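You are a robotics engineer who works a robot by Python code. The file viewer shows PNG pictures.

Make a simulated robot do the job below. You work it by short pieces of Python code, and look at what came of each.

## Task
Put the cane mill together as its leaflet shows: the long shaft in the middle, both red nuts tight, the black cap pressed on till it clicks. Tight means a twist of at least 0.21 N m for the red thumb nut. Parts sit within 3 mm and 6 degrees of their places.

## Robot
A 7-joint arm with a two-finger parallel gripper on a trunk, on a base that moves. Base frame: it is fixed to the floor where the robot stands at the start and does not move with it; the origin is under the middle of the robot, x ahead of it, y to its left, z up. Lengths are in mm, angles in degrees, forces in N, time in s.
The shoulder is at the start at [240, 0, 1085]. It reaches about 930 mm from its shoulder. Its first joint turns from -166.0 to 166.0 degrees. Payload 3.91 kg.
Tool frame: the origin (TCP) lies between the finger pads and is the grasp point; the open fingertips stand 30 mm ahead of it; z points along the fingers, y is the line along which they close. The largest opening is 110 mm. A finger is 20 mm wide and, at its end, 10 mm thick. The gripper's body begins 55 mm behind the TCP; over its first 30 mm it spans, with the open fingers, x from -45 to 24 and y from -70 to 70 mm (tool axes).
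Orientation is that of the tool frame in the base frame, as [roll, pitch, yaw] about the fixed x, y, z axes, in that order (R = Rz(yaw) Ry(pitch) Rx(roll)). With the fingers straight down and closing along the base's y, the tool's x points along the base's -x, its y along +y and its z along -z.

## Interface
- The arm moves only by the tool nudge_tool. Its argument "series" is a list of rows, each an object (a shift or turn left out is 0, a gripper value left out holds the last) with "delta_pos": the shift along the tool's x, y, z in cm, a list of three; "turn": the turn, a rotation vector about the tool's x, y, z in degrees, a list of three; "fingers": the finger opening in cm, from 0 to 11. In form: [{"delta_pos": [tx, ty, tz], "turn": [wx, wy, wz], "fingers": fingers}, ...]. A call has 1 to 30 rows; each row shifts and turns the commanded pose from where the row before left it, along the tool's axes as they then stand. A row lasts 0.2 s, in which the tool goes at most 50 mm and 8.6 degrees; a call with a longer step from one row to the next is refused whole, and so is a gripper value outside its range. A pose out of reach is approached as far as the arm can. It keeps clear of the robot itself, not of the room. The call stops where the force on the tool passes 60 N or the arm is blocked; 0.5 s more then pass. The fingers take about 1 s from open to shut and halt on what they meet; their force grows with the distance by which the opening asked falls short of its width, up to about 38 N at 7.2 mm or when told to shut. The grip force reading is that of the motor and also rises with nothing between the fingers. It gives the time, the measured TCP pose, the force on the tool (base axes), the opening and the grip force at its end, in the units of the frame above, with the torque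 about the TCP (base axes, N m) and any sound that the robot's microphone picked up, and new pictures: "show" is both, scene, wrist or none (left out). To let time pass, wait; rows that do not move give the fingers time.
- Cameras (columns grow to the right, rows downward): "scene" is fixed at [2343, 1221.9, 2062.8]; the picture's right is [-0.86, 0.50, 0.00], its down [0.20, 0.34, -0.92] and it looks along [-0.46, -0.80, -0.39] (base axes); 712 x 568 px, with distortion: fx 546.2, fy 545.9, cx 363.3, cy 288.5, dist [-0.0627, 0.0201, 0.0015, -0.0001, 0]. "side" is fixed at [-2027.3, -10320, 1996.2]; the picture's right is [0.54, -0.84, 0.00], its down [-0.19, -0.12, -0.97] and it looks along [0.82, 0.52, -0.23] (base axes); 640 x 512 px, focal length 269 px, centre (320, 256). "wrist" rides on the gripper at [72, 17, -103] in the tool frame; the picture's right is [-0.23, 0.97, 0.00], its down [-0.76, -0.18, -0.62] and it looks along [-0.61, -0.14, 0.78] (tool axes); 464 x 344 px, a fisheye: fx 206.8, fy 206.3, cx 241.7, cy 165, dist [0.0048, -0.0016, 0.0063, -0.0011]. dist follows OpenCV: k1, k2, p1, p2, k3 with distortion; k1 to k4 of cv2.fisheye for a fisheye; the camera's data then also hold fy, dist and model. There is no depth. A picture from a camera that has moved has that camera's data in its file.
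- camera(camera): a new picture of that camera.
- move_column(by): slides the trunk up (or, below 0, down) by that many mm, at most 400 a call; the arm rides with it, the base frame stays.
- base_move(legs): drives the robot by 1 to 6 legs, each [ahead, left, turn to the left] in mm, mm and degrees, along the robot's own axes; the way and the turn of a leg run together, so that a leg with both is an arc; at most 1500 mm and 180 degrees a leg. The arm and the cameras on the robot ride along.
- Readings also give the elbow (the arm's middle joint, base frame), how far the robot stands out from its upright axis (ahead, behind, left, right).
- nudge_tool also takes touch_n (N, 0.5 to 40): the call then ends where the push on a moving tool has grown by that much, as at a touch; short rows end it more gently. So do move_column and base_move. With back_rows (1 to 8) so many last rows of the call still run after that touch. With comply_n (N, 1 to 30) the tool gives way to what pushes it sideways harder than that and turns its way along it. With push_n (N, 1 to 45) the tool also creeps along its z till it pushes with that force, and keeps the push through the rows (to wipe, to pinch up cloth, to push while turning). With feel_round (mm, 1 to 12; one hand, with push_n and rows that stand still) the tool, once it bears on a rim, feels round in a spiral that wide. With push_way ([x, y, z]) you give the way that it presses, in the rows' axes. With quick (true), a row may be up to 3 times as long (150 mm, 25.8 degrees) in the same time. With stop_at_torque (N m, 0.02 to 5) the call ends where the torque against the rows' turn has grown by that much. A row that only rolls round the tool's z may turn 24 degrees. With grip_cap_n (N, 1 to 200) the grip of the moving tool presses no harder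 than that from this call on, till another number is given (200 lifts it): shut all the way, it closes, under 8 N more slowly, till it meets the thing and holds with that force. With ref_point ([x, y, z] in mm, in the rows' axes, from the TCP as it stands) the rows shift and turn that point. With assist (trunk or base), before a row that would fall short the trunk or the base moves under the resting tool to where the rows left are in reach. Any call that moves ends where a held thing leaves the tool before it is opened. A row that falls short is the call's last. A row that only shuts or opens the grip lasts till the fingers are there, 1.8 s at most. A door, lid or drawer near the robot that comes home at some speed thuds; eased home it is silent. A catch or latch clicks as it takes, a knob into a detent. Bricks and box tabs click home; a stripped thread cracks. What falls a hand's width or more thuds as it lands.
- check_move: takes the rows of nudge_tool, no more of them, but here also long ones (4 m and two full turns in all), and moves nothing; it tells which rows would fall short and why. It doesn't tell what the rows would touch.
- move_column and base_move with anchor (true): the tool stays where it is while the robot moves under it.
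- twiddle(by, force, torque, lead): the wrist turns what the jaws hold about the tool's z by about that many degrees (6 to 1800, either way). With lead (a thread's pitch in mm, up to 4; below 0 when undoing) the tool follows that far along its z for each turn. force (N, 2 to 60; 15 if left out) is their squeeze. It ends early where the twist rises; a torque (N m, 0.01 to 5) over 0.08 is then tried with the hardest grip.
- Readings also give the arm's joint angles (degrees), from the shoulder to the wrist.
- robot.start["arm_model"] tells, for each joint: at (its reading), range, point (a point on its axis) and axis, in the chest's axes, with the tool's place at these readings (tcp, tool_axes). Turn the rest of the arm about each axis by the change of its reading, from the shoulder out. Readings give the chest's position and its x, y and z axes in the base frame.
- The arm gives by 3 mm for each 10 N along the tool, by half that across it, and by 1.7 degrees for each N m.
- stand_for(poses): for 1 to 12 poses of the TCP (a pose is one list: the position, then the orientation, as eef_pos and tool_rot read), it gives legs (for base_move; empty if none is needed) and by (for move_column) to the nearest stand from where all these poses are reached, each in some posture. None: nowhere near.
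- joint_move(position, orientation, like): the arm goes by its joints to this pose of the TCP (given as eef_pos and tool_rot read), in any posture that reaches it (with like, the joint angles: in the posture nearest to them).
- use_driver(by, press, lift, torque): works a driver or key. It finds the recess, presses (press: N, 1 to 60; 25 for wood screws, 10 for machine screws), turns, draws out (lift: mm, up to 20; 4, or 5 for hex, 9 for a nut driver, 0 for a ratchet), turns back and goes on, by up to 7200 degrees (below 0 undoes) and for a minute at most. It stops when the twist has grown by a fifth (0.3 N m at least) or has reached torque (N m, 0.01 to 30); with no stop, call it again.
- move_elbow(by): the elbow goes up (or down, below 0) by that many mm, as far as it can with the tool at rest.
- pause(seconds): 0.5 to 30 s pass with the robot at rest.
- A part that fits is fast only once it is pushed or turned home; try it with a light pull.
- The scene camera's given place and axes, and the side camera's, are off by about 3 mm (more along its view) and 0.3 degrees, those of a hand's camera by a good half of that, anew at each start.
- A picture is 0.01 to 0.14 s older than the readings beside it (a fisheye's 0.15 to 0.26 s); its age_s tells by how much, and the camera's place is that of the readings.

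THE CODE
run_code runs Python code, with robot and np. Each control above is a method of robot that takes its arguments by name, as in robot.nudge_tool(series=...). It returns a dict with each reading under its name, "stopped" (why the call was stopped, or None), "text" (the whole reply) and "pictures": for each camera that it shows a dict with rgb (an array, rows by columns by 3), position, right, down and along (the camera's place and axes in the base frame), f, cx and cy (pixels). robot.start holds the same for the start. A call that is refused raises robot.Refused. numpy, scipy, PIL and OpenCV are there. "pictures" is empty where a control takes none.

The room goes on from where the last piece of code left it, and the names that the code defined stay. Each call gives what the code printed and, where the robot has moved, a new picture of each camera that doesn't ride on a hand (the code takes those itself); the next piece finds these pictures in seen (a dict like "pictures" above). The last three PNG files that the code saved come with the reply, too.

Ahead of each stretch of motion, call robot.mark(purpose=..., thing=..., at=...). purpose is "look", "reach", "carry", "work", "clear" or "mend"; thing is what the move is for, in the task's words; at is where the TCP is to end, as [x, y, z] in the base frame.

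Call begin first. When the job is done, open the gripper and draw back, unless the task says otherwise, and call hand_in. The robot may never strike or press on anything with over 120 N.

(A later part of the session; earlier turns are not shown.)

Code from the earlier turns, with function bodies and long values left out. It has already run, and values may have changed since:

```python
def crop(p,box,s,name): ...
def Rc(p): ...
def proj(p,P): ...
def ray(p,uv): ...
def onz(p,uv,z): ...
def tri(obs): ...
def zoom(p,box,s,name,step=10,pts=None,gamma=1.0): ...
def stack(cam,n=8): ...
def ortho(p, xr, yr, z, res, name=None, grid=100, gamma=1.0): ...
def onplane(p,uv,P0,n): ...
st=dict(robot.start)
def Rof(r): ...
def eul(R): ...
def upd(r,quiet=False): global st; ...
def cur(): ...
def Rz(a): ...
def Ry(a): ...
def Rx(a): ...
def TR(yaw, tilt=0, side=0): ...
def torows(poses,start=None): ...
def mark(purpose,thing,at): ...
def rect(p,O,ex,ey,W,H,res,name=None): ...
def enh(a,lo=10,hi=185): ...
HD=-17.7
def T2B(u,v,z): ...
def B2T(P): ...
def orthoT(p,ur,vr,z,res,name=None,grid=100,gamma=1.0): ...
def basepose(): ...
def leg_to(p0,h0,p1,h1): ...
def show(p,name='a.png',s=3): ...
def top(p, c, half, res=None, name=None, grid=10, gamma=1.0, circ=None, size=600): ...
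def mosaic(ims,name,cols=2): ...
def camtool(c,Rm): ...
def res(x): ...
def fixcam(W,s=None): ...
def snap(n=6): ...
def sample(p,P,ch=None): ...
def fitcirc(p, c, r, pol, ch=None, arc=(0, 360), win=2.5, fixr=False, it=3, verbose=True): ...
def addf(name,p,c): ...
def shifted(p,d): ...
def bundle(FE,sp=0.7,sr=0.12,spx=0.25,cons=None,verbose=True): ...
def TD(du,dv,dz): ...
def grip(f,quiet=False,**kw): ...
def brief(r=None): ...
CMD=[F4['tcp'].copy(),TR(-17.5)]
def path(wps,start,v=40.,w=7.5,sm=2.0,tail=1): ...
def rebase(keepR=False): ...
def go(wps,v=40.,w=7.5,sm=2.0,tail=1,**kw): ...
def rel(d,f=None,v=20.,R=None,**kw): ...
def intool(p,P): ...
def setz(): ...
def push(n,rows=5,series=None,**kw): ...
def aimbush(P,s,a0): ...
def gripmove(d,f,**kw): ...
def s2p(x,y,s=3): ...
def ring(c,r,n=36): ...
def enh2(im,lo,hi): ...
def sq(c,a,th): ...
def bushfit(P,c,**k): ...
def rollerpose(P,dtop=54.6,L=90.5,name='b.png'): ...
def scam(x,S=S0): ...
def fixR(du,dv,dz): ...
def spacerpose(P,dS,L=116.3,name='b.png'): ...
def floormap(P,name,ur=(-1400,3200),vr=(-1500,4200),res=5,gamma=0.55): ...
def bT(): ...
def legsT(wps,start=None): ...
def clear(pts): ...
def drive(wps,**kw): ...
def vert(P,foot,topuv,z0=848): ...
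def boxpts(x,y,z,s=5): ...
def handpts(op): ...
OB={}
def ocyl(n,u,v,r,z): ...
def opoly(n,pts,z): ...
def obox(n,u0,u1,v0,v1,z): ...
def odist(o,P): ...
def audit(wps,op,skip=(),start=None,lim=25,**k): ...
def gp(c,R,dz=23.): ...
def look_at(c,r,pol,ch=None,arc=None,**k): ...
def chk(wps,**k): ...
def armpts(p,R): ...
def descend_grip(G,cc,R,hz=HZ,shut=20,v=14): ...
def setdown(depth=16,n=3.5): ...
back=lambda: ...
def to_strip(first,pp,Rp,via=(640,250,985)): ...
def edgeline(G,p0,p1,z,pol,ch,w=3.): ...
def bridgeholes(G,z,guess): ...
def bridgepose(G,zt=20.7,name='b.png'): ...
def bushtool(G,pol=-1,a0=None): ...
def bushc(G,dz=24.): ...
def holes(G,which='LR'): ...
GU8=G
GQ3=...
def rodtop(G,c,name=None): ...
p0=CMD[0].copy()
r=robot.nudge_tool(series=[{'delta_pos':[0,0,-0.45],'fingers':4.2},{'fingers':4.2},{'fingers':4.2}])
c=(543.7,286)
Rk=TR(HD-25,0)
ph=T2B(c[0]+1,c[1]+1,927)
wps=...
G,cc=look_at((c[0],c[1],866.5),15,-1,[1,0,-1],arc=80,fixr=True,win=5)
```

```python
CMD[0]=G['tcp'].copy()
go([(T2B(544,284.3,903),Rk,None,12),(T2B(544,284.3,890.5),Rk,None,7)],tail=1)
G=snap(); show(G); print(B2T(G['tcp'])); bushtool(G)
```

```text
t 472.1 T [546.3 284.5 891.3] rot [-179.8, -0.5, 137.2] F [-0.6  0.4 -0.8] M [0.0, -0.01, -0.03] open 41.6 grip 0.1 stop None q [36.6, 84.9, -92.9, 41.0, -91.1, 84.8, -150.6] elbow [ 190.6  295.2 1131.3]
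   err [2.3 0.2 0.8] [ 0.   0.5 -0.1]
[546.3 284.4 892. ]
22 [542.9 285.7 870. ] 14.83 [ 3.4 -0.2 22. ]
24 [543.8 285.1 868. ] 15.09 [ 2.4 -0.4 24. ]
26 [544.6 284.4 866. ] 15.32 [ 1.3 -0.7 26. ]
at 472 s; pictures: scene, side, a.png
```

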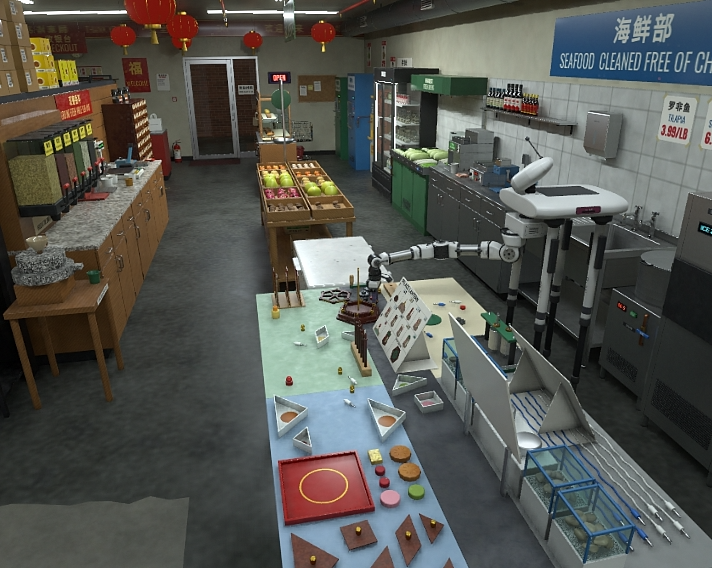

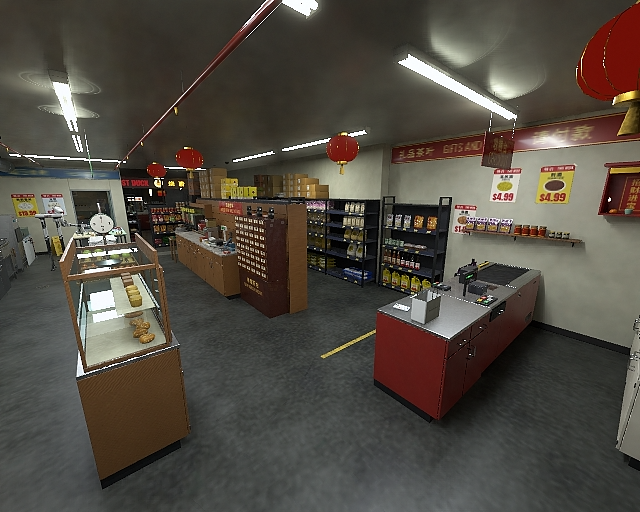

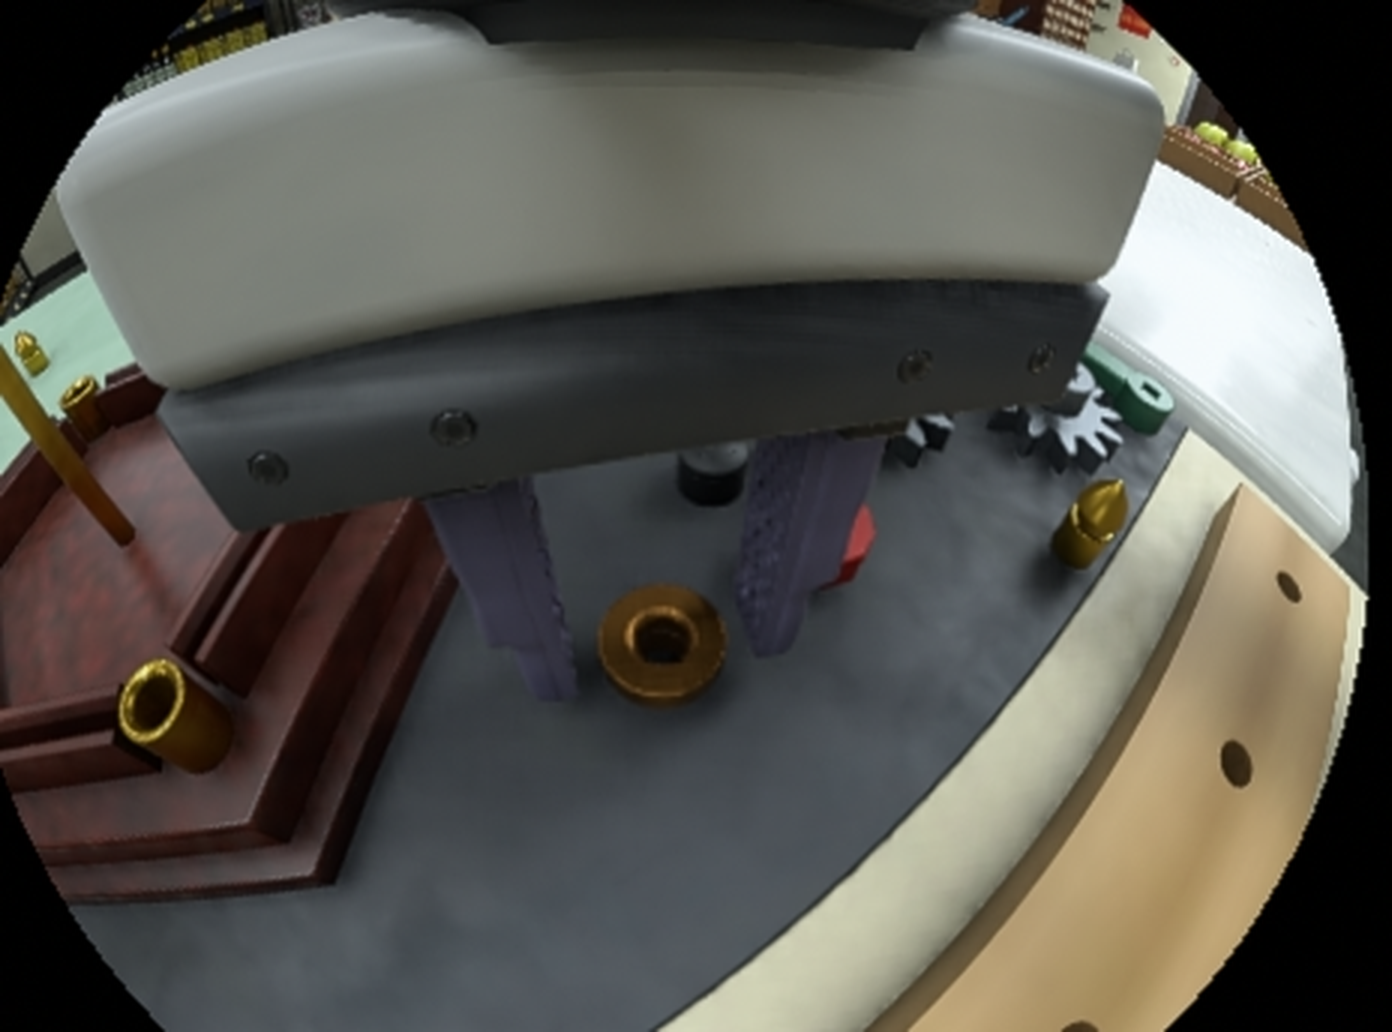

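```python
gripmove((-2.2,0.6,-0.4),20)
G=snap(); print(B2T(G['tcp'])); bushtool(G)
if 25<st['opening']<31:
    del OB['bushR']
    CMD[0]=G['tcp'].copy()
    Rm=TR(HD-15,0)
    wps=[(CMD[0]+TD(0,0,45),None,None,25),(T2B(440,400,1010),None),(T2B(240,680,1110),TR(HD-20,0)),(T2B(142,870,1115),Rm),(T2B(136.5,897,1092),Rm,None,12)]
    audit(wps,28); chk(wps)
    mark('carry','upper bush',T2B(136,897.6,1032))
    go(wps)
    G=snap(); show(G); GR3=G; print(B2T(G['tcp'])); bushtool(G); H=holes(G,'R')
    mosaic([top(G,(137,897,1000),16,gamma=0.8,circ=[(H['R'][0],H['R'][1],9.85)],size=450),top(G,(137,897,1032),16,gamma=0.8,size=450),top(GU8,(137,897,1032),16,gamma=0.8,size=450),top(GU8,(137,897,1000),16,gamma=0.8,size=450)],'b.png',cols=2)
```

```text
t 473.2 T [544.2 286.1 889.9] rot [-179.8, -0.5, 137.2] F [ 0.2 -0.   0. ] M [0.0, 0.02, -0.01] open 28.8 grip 35.5 stop None q [37.3, 84.9, -93.0, 42.4, -91.2, 84.7, -149.9] elbow [ 185.6  286.3 1131.2]
[544.1 285.3 890.3]
22 [543.2 285.6 868.3] 14.81 [ 0.7 -0.  22. ]
24 [544.1 284.9 866.3] 15.06 [-0.4 -0.3 24. ]
26 [545.  284.2 864.3] 15.3 [-1.5 -0.5 26. ]
rows 27 max stretch 694 {('nutS', 'hand'): (17, 0)}
in reach
t 478.8 T [ 138.1  895.8 1096.6] rot [-179.9, -0.4, 147.0] F [ 0.4  0.3 -0.9] M [0.01, -0.01, 0.01] open 28.8 grip 35.8 stop None q [-5.0, 109.1, -85.2, 101.6, -69.9, 90.5, -57.3] elbow [ 214.3  545.2 1283.9]
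   err [ 1.6 -1.2  4.6] [ 0.   0.4 -0.3]
[ 138.6  896.1 1097.4]
22 [ 137.1  896.6 1075.4] 14.91 [ 1.4  0.1 22. ]
24 [ 138.1  896.  1073.4] 15.15 [ 0.3 -0.1 24. ]
26 [ 139.1  895.5 1071.4] 15.39 [-0.8 -0.4 26. ]
circle [ 136.7  898.1 1000. ] r 9.85 rms 0.27 n 63
at 479 s; pictures: scene, side, a.png, b.png
```

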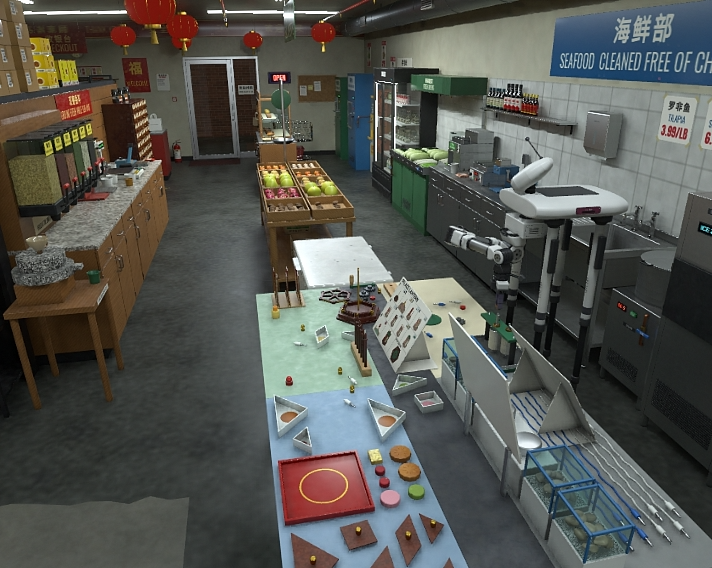

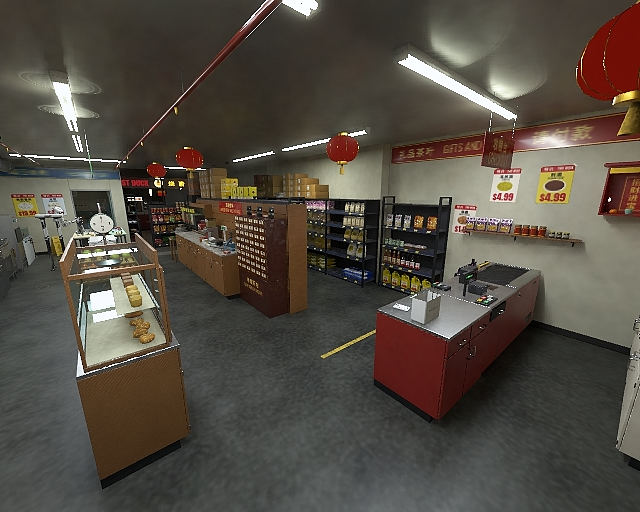

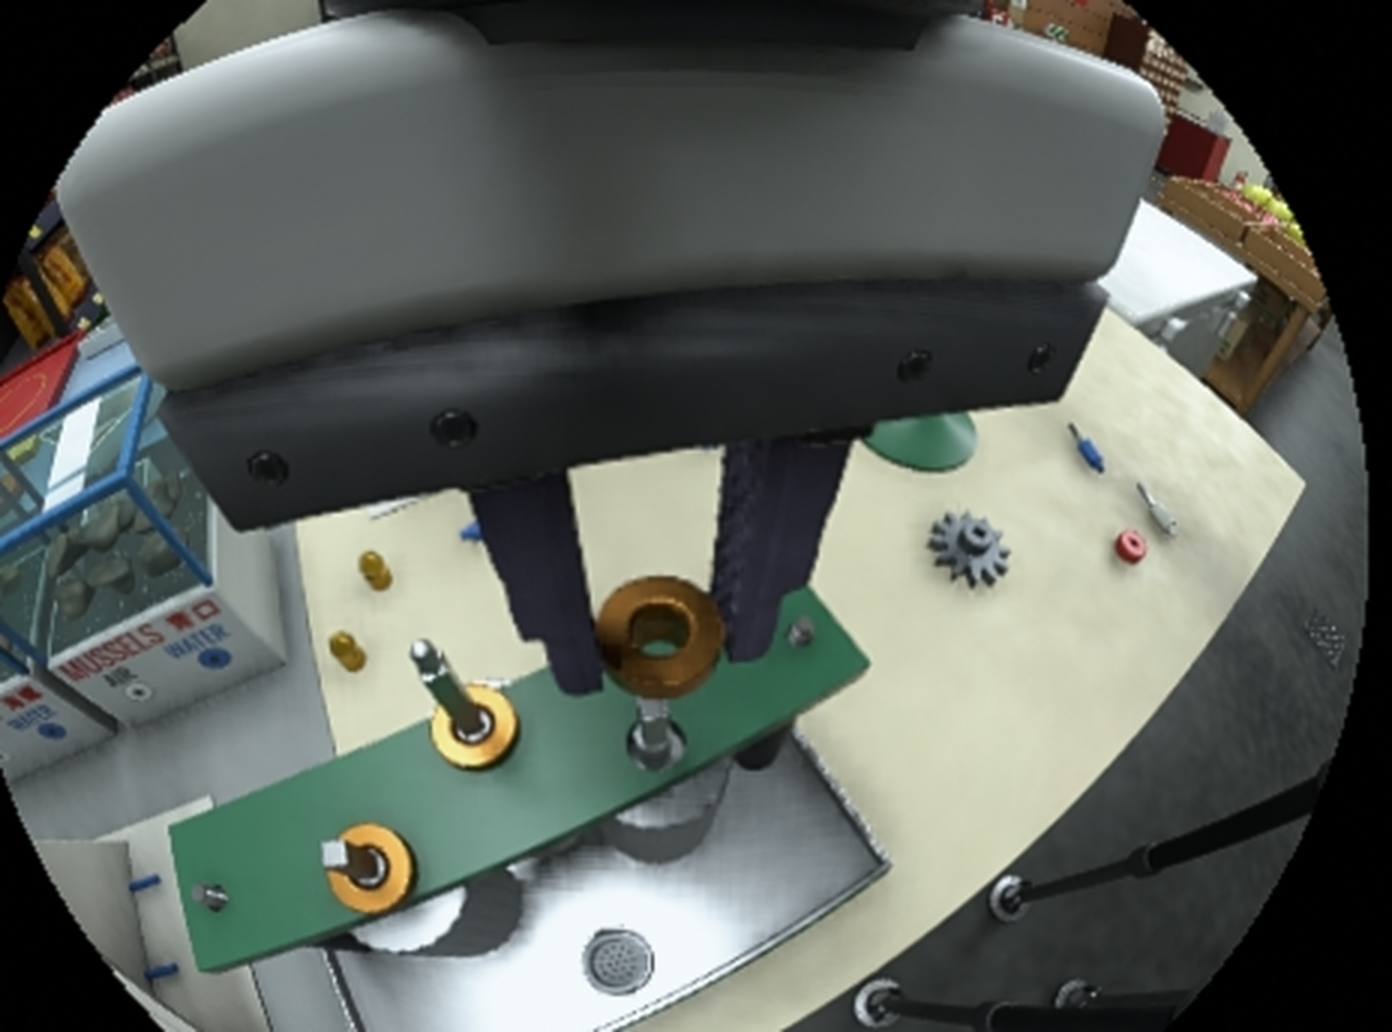

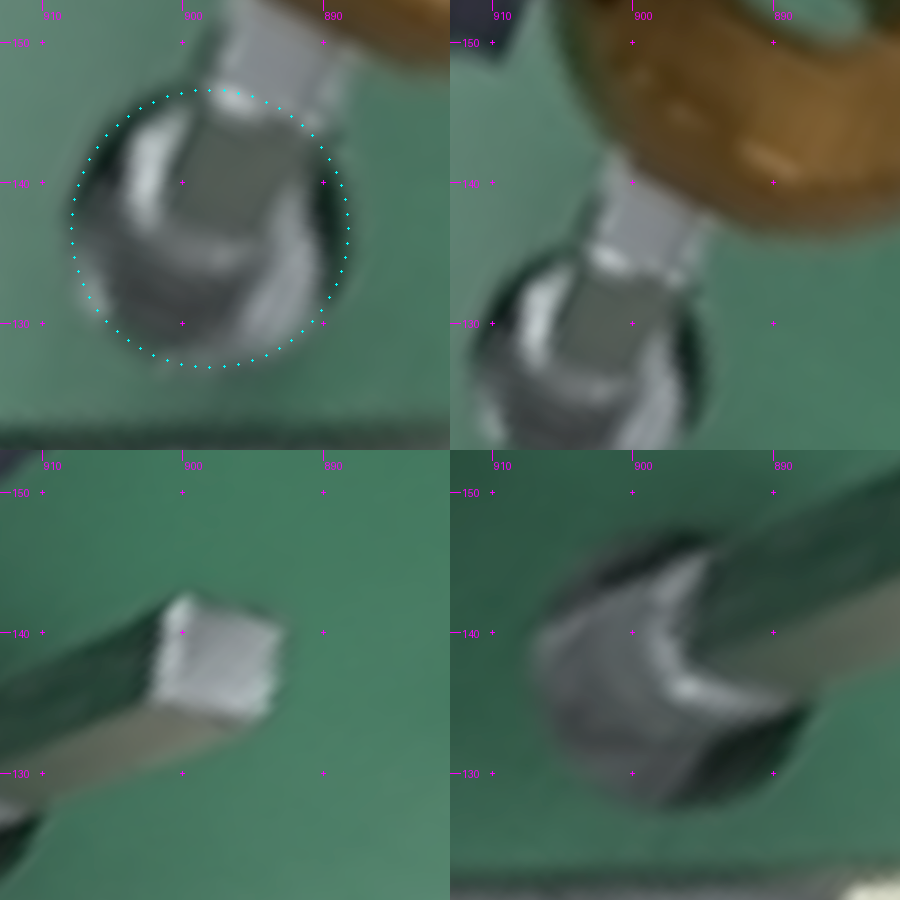

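```python
p0=CMD[0].copy()
r=go([(p0+TD(-0.3,1.6,-14),None,None,4),(p0+TD(-0.4,1.5,-49),None,None,4.5)],sm=0,tail=1,touch_n=8)
G=snap(); show(G); GR4=G; print(B2T(G['tcp'])); bushc(G,23.3)
for p in (GR3,GR4):
    print([np.round(fitcirc(p,(c[0],c[1],1008.5),15,-1,[1,-1,0],arc=(a-100,a+100),fixr=True,verbose=False)[0],1) for c,a in (((166,950),0),((135,1001.4),30))])
```

```text
t 481.7 T [ 137.1  898.8 1045.2] rot [-179.9, -0.4, 147.1] F [ 0.5 -1.5  0.1] M [-0.01, -0.05, -0.03] open 28.8 grip 35.3 stop None q [-5.7, 105.7, -89.6, 103.7, -74.1, 86.6, -55.9] elbow [ 220.1  547.7 1261.6]
   err [1.  0.3 2.2] [ 0.   0.4 -0.2]
[ 136.8  898.7 1046.1]
bush [ 136.6  898.4 1022.8] 14.9 [-0.1 -0.3 23.3]
[array([ 167.1,  951.5, 1008.5]), array([ 134. , 1002.5, 1008.5])]
[array([ 165.7,  950.2, 1008.5]), array([ 133.2, 1000.7, 1008.5])]
at 482 s; pictures: scene, side, a.png
```

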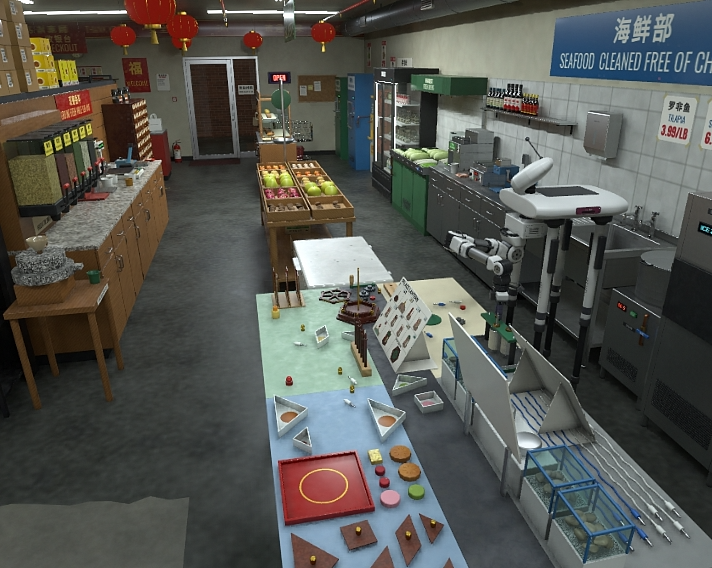

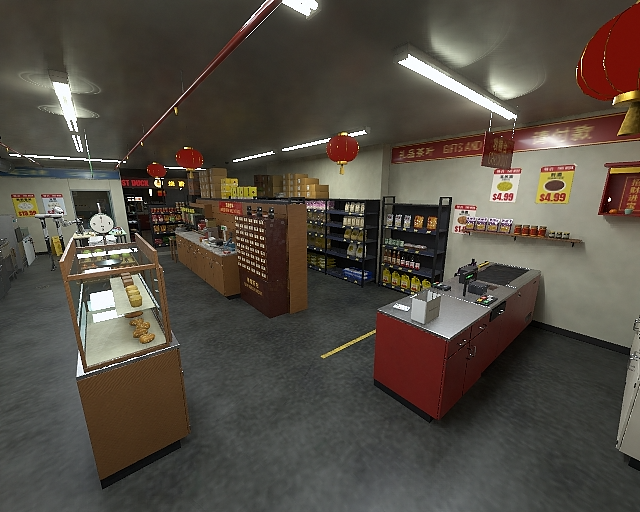

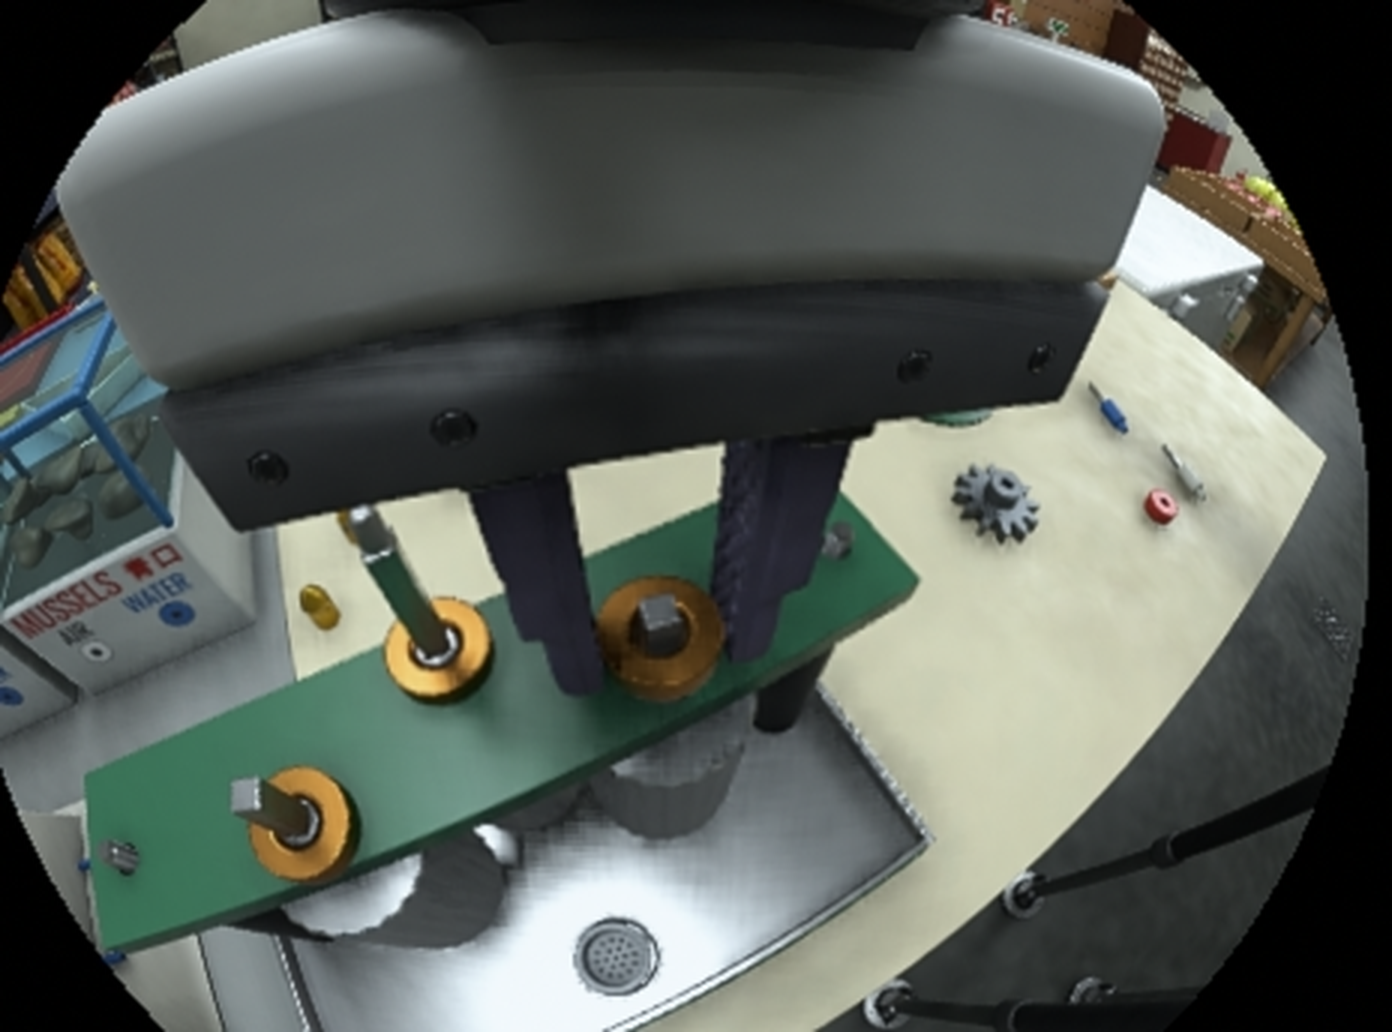

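```python
p0=CMD[0].copy()
r=go([(p0+TD(-0.7,-1.4,-2),None,None,2.5),(p0+TD(-0.7,-1.4,-20),None,None,3)],sm=0,tail=1,touch_n=12)
G=snap(); show(G); GR5=G; print(B2T(G['tcp'])); bushc(G,23.3)
```

```text
t 483.7 T [ 137.3  897.5 1031.5] rot [-180.0, -0.2, 146.9] F [ 2.1 -1.2  9.5] M [-0.04, -0.12, 0.03] open 28.8 grip 35.7 stop None q [-5.7, 104.8, -90.9, 104.6, -75.7, 85.4, -55.4] elbow [ 223.4  548.2 1255.2]
   err [1.9 0.4 8.5] [ 0.1  0.2 -0.4]
[ 137.1  897.5 1032. ]
bush [ 137.   897.2 1008.7] 14.92 [-0.1 -0.3 23.3]
at 484 s; pictures: scene, side, a.png
```

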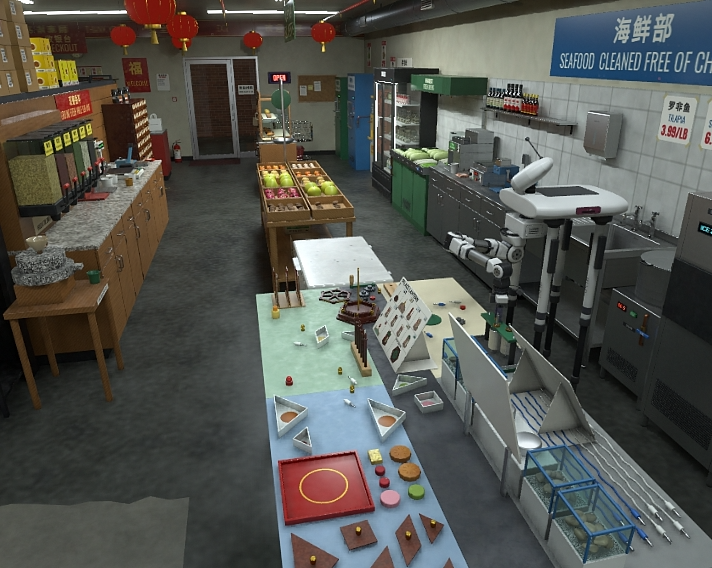

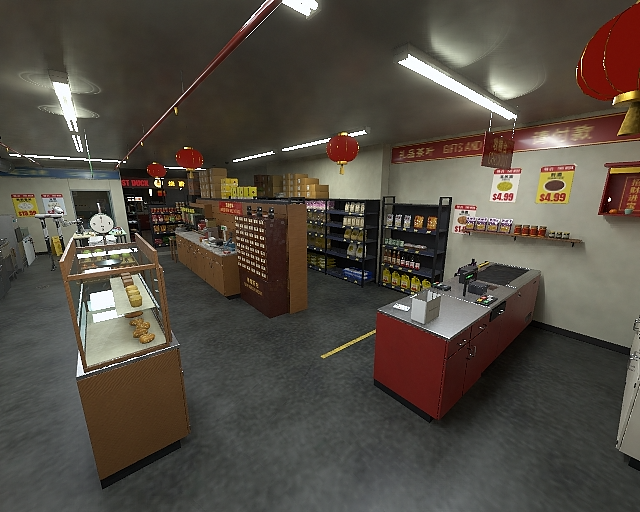

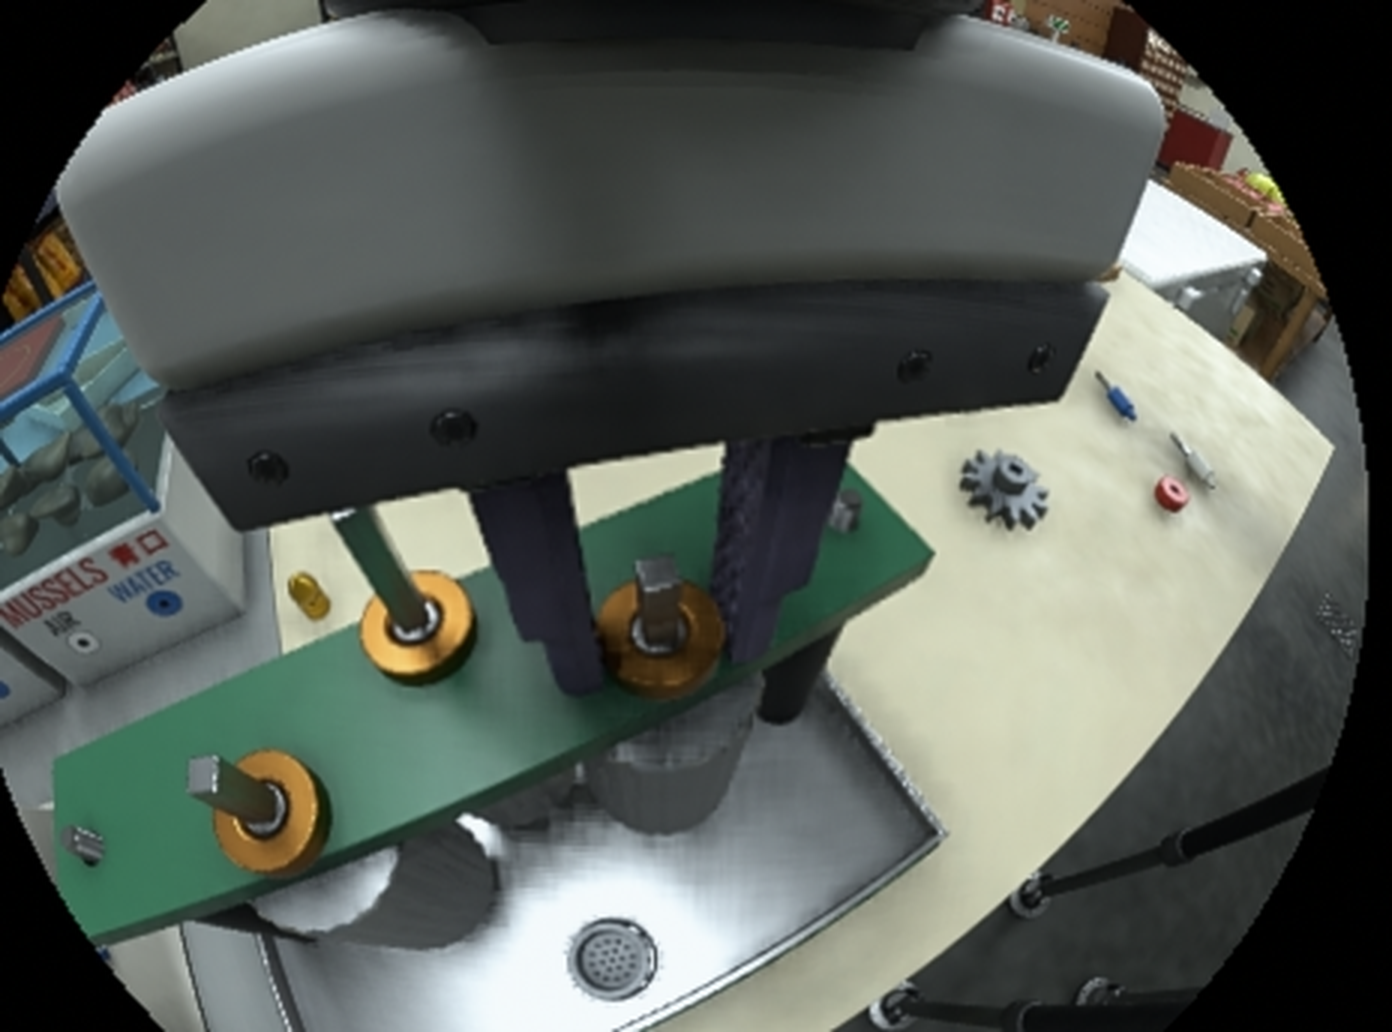

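```python
mark('clear','upper bush',T2B(145,870,1100))
r=robot.nudge_tool(series=[{'delta_pos':[0,0,-0.45],'fingers':4.2},{'fingers':4.2},{'fingers':4.2}]); upd(r,True); brief()
G=snap(); GR6=G
ocyl('bushRt',137,897.3,15,1009)
CMD[0]=G['tcp'].copy()
c=(544.8,227.5)
Rk=TR(HD-27,0)
ph=T2B(c[0],c[1]+1,928)
wps=[(CMD[0]+TD(0,0,50),None,None,28),(T2B(150,860,1100),None),(T2B(255,660,1085),None),(T2B(430,370,1005),Rk),(ph+TD(-24,24,35),Rk),(ph,Rk,None,22)]
audit(wps,42); chk(wps+[(T2B(c[0]+3,c[1],880),Rk)])
mark('reach','red thumb nut',T2B(c[0],c[1],882))
go(wps)
RED=[1,-0.5,-0.5]
G,cc=look_at((c[0],c[1],863),14.6,-1,RED,arc=80,fixr=True,win=5)
print(B2T(G['tcp'])); c2,_=fitcirc(G,cc,4.2,1); GN3=G
```

```text
t 484.4 T [ 135.6  898.  1032.3] rot [180.0, -0.7, 147.1] F [-0.1  0.2  0.5] M [0.01, -0.02, 0.03] open 41.9 grip 0.1 stop None q [-5.5, 104.7, -90.7, 104.6, -75.4, 85.3, -55.5] elbow [ 223.4  548.2 1255.2]
rows 27 max stretch 711 {('shaftM', 'hand'): (13, 0), ('shaftR', 'hand'): (15, 1), ('bridge', 'hand'): (10, 0), ('bushM', 'hand'): (13, 0), ('bushRt', 'hand'): (6, 0)}
in reach
t 490.1 T [545.2 226.5 923.3] rot [-179.9, -0.3, 135.3] F [-0.2  0.4 -0.3] M [0.01, -0.02, 0.01] open 41.9 grip 0.0 stop None q [36.3, 87.6, -92.5, 31.7, -89.1, 86.9, -158.0] elbow [ 189.3  291.  1147.8]
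   err [ 0.4 -2.  -4.7] [0.  0.3 0. ]
circle [547.3 225.2 863. ] r 14.60 rms 0.19 n 32
[544.3 226.5 923.1]
circle [547.  225.2 863. ] r 4.24 rms 0.10 n 72
at 490 s; pictures: scene, side, b.png, a.png
```

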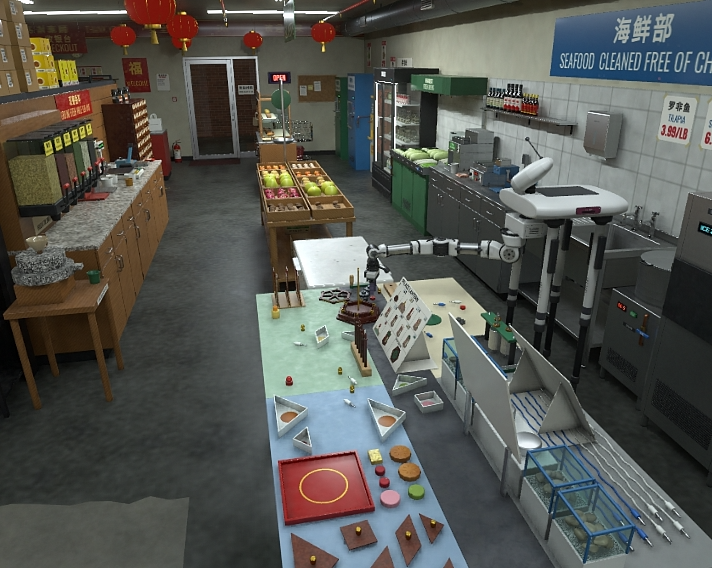

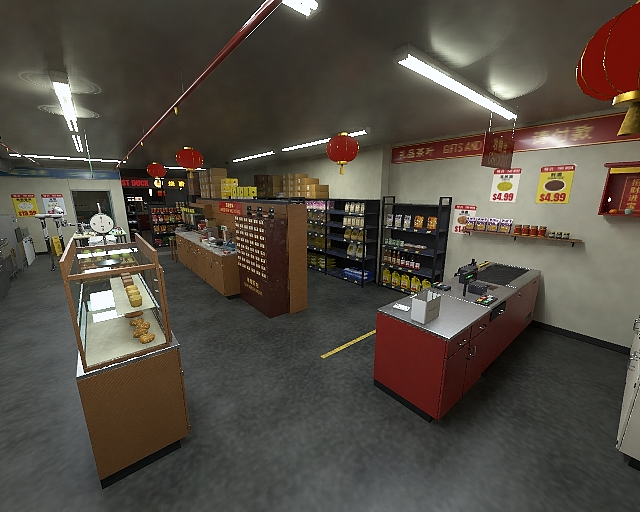

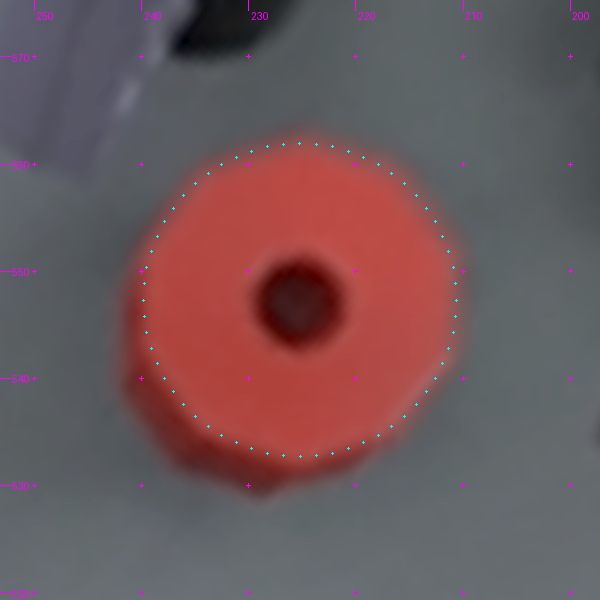

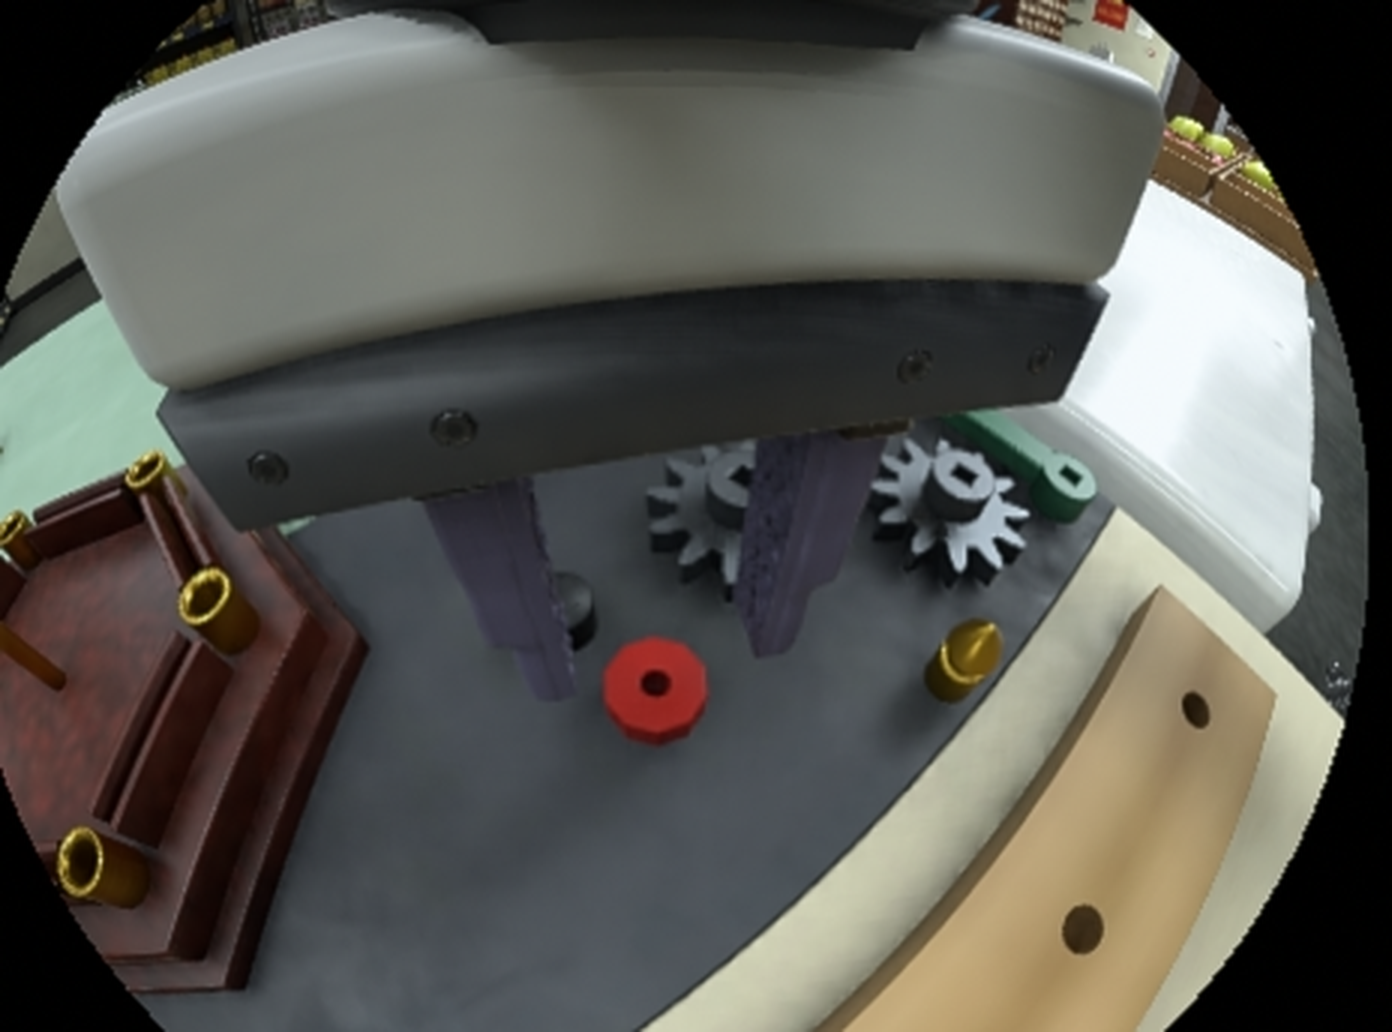

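```python
CMD[0]=G['tcp'].copy()
go([(T2B(546,225.4,898),Rk,None,12),(T2B(546,225.4,884),Rk,None,7)],tail=1)
G=snap(); show(G); print(B2T(G['tcp'])); GN4=G
def nuttool(G,dzs=(18,20,22)):
    t=B2T(G['tcp']); cam=B2T(G['position']); a0=np.degrees(np.arctan2(t[1]-cam[1],t[0]-cam[0])); out=[]
    for dz in dzs:
        c,r=fitcirc(G,t+[0,0,-dz],14.6,-1,RED,arc=(a0-90,a0+90),win=3.5,verbose=False); h,rh=fitcirc(G,c,4.2,1,None,win=1.5,verbose=False)
        print(dz,np.round(c,1),round(r,2),'hole',np.round(h,1),round(rh,2),np.round(intool(G,T2B(*h)),1)); out.append(h)
    return out
nuttool(G)
for z in (862,864,866):
    print(z,[(np.round(q[0],1),round(q[1],2)) for q in [fitcirc(p,(546.5,225.5,z),14.6,-1,RED,arc=(-117,63),win=3,verbose=False) for p in (GN3,GN4)]])
```

```text
t 491.9 T [544.7 225.8 885.5] rot [-179.9, -0.2, 135.3] F [0.2 0.2 0.3] M [0.01, 0.01, 0.0] open 41.9 grip 0.1 stop None q [34.4, 84.6, -93.2, 27.6, -89.7, 84.0, -160.0] elbow [ 195.4  305.3 1129.9]
   err [-1.3  0.4  1.5] [0.  0.2 0. ]
[544.7 225.6 886.3]
18 [544.  227.5 868.3] 14.16 hole [543.9 227.4 868.3] 4.06 [ 1.4  1.3 18. ]
20 [544.9 226.8 866.3] 14.4 hole [544.8 226.7 866.3] 4.13 [ 0.3  1.1 20. ]
22 [545.8 226.1 864.3] 14.62 hole [545.7 226.  864.3] 4.19 [-0.9  0.9 22. ]
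862 [(array([547.5, 225.1, 862. ]), np.float64(14.89)), (array([546.8, 225.2, 862. ]), np.float64(14.91))]
864 [(array([546.8, 225.6, 864. ]), np.float64(14.7)), (array([545.9, 226. , 864. ]), np.float64(14.66))]
866 [(array([546.1, 226.2, 866. ]), np.float64(14.52)), (array([545. , 226.7, 866. ]), np.float64(14.43))]
at 492 s; pictures: scene, side, a.png
```

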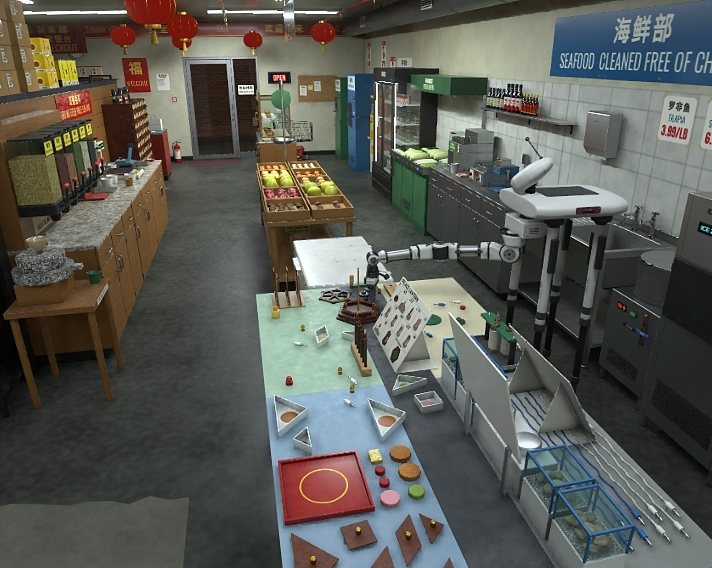

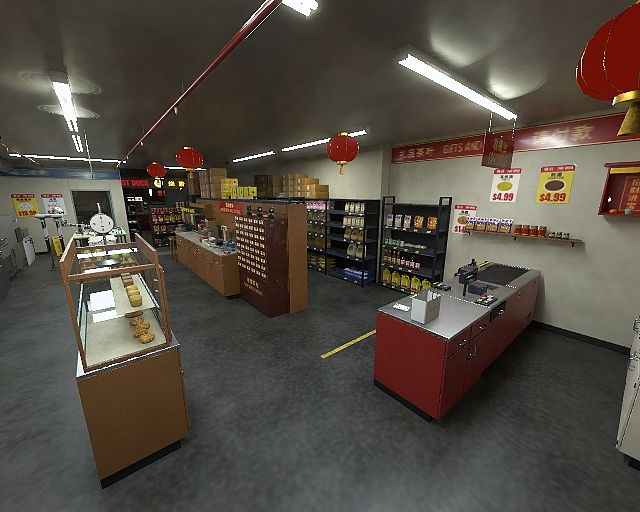

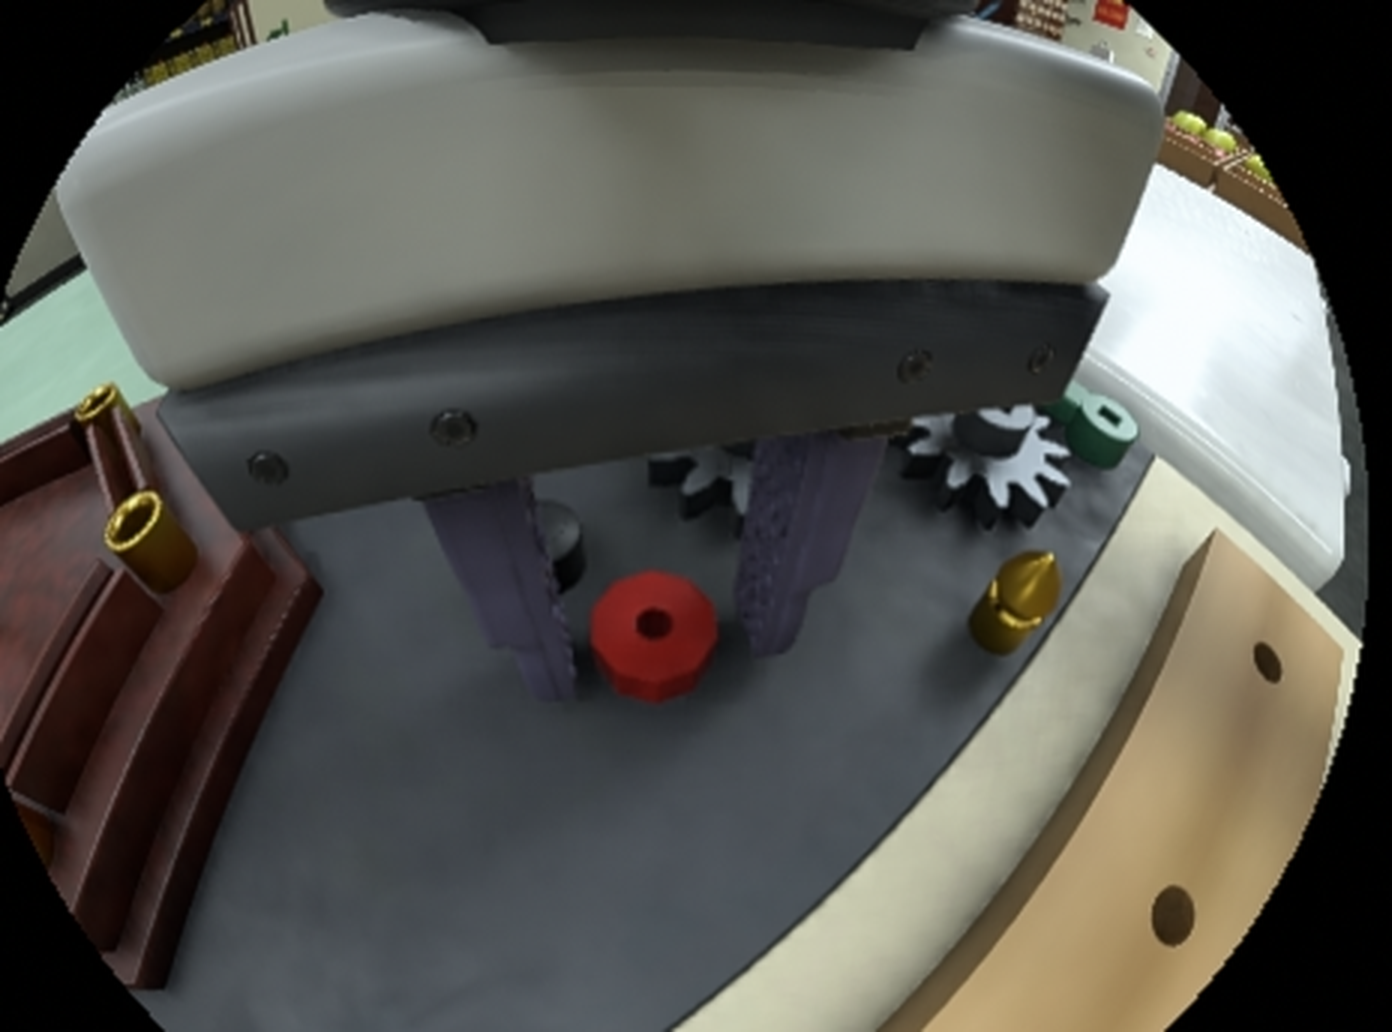

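```python
gripmove((1.4,0.1,-3.2),20)
G=snap(); show(G); print(B2T(G['tcp'])); GN5=G; nuttool(G)
t=B2T(G['tcp']); top(G,t+[0,0,-20],22,name='b.png',gamma=0.7,grid=5)
```

```text
t 493.0 T [545.7 226.7 882.5] rot [-179.9, -0.2, 135.3] F [-0.3  0.1  0.7] M [-0.04, 0.0, -0.01] open 26.8 grip 37.9 stop None q [34.3, 84.4, -93.2, 27.3, -89.8, 83.8, -160.1] elbow [ 195.4  306.  1127. ]
[545.1 226.6 883.2]
18 [545.6 226.2 865.2] 13.87 hole [544.9 226.5 865.2] 4.19 [ 0.1 -0.1 18. ]
20 [546.6 225.4 863.2] 14.08 hole [545.8 225.8 863.2] 4.26 [-1.1 -0.4 20. ]
22 [547.5 224.7 861.2] 14.31 hole [546.7 225.  861.2] 4.33 [-2.2 -0.6 22. ]
at 493 s; pictures: scene, side, a.png, b.png
```

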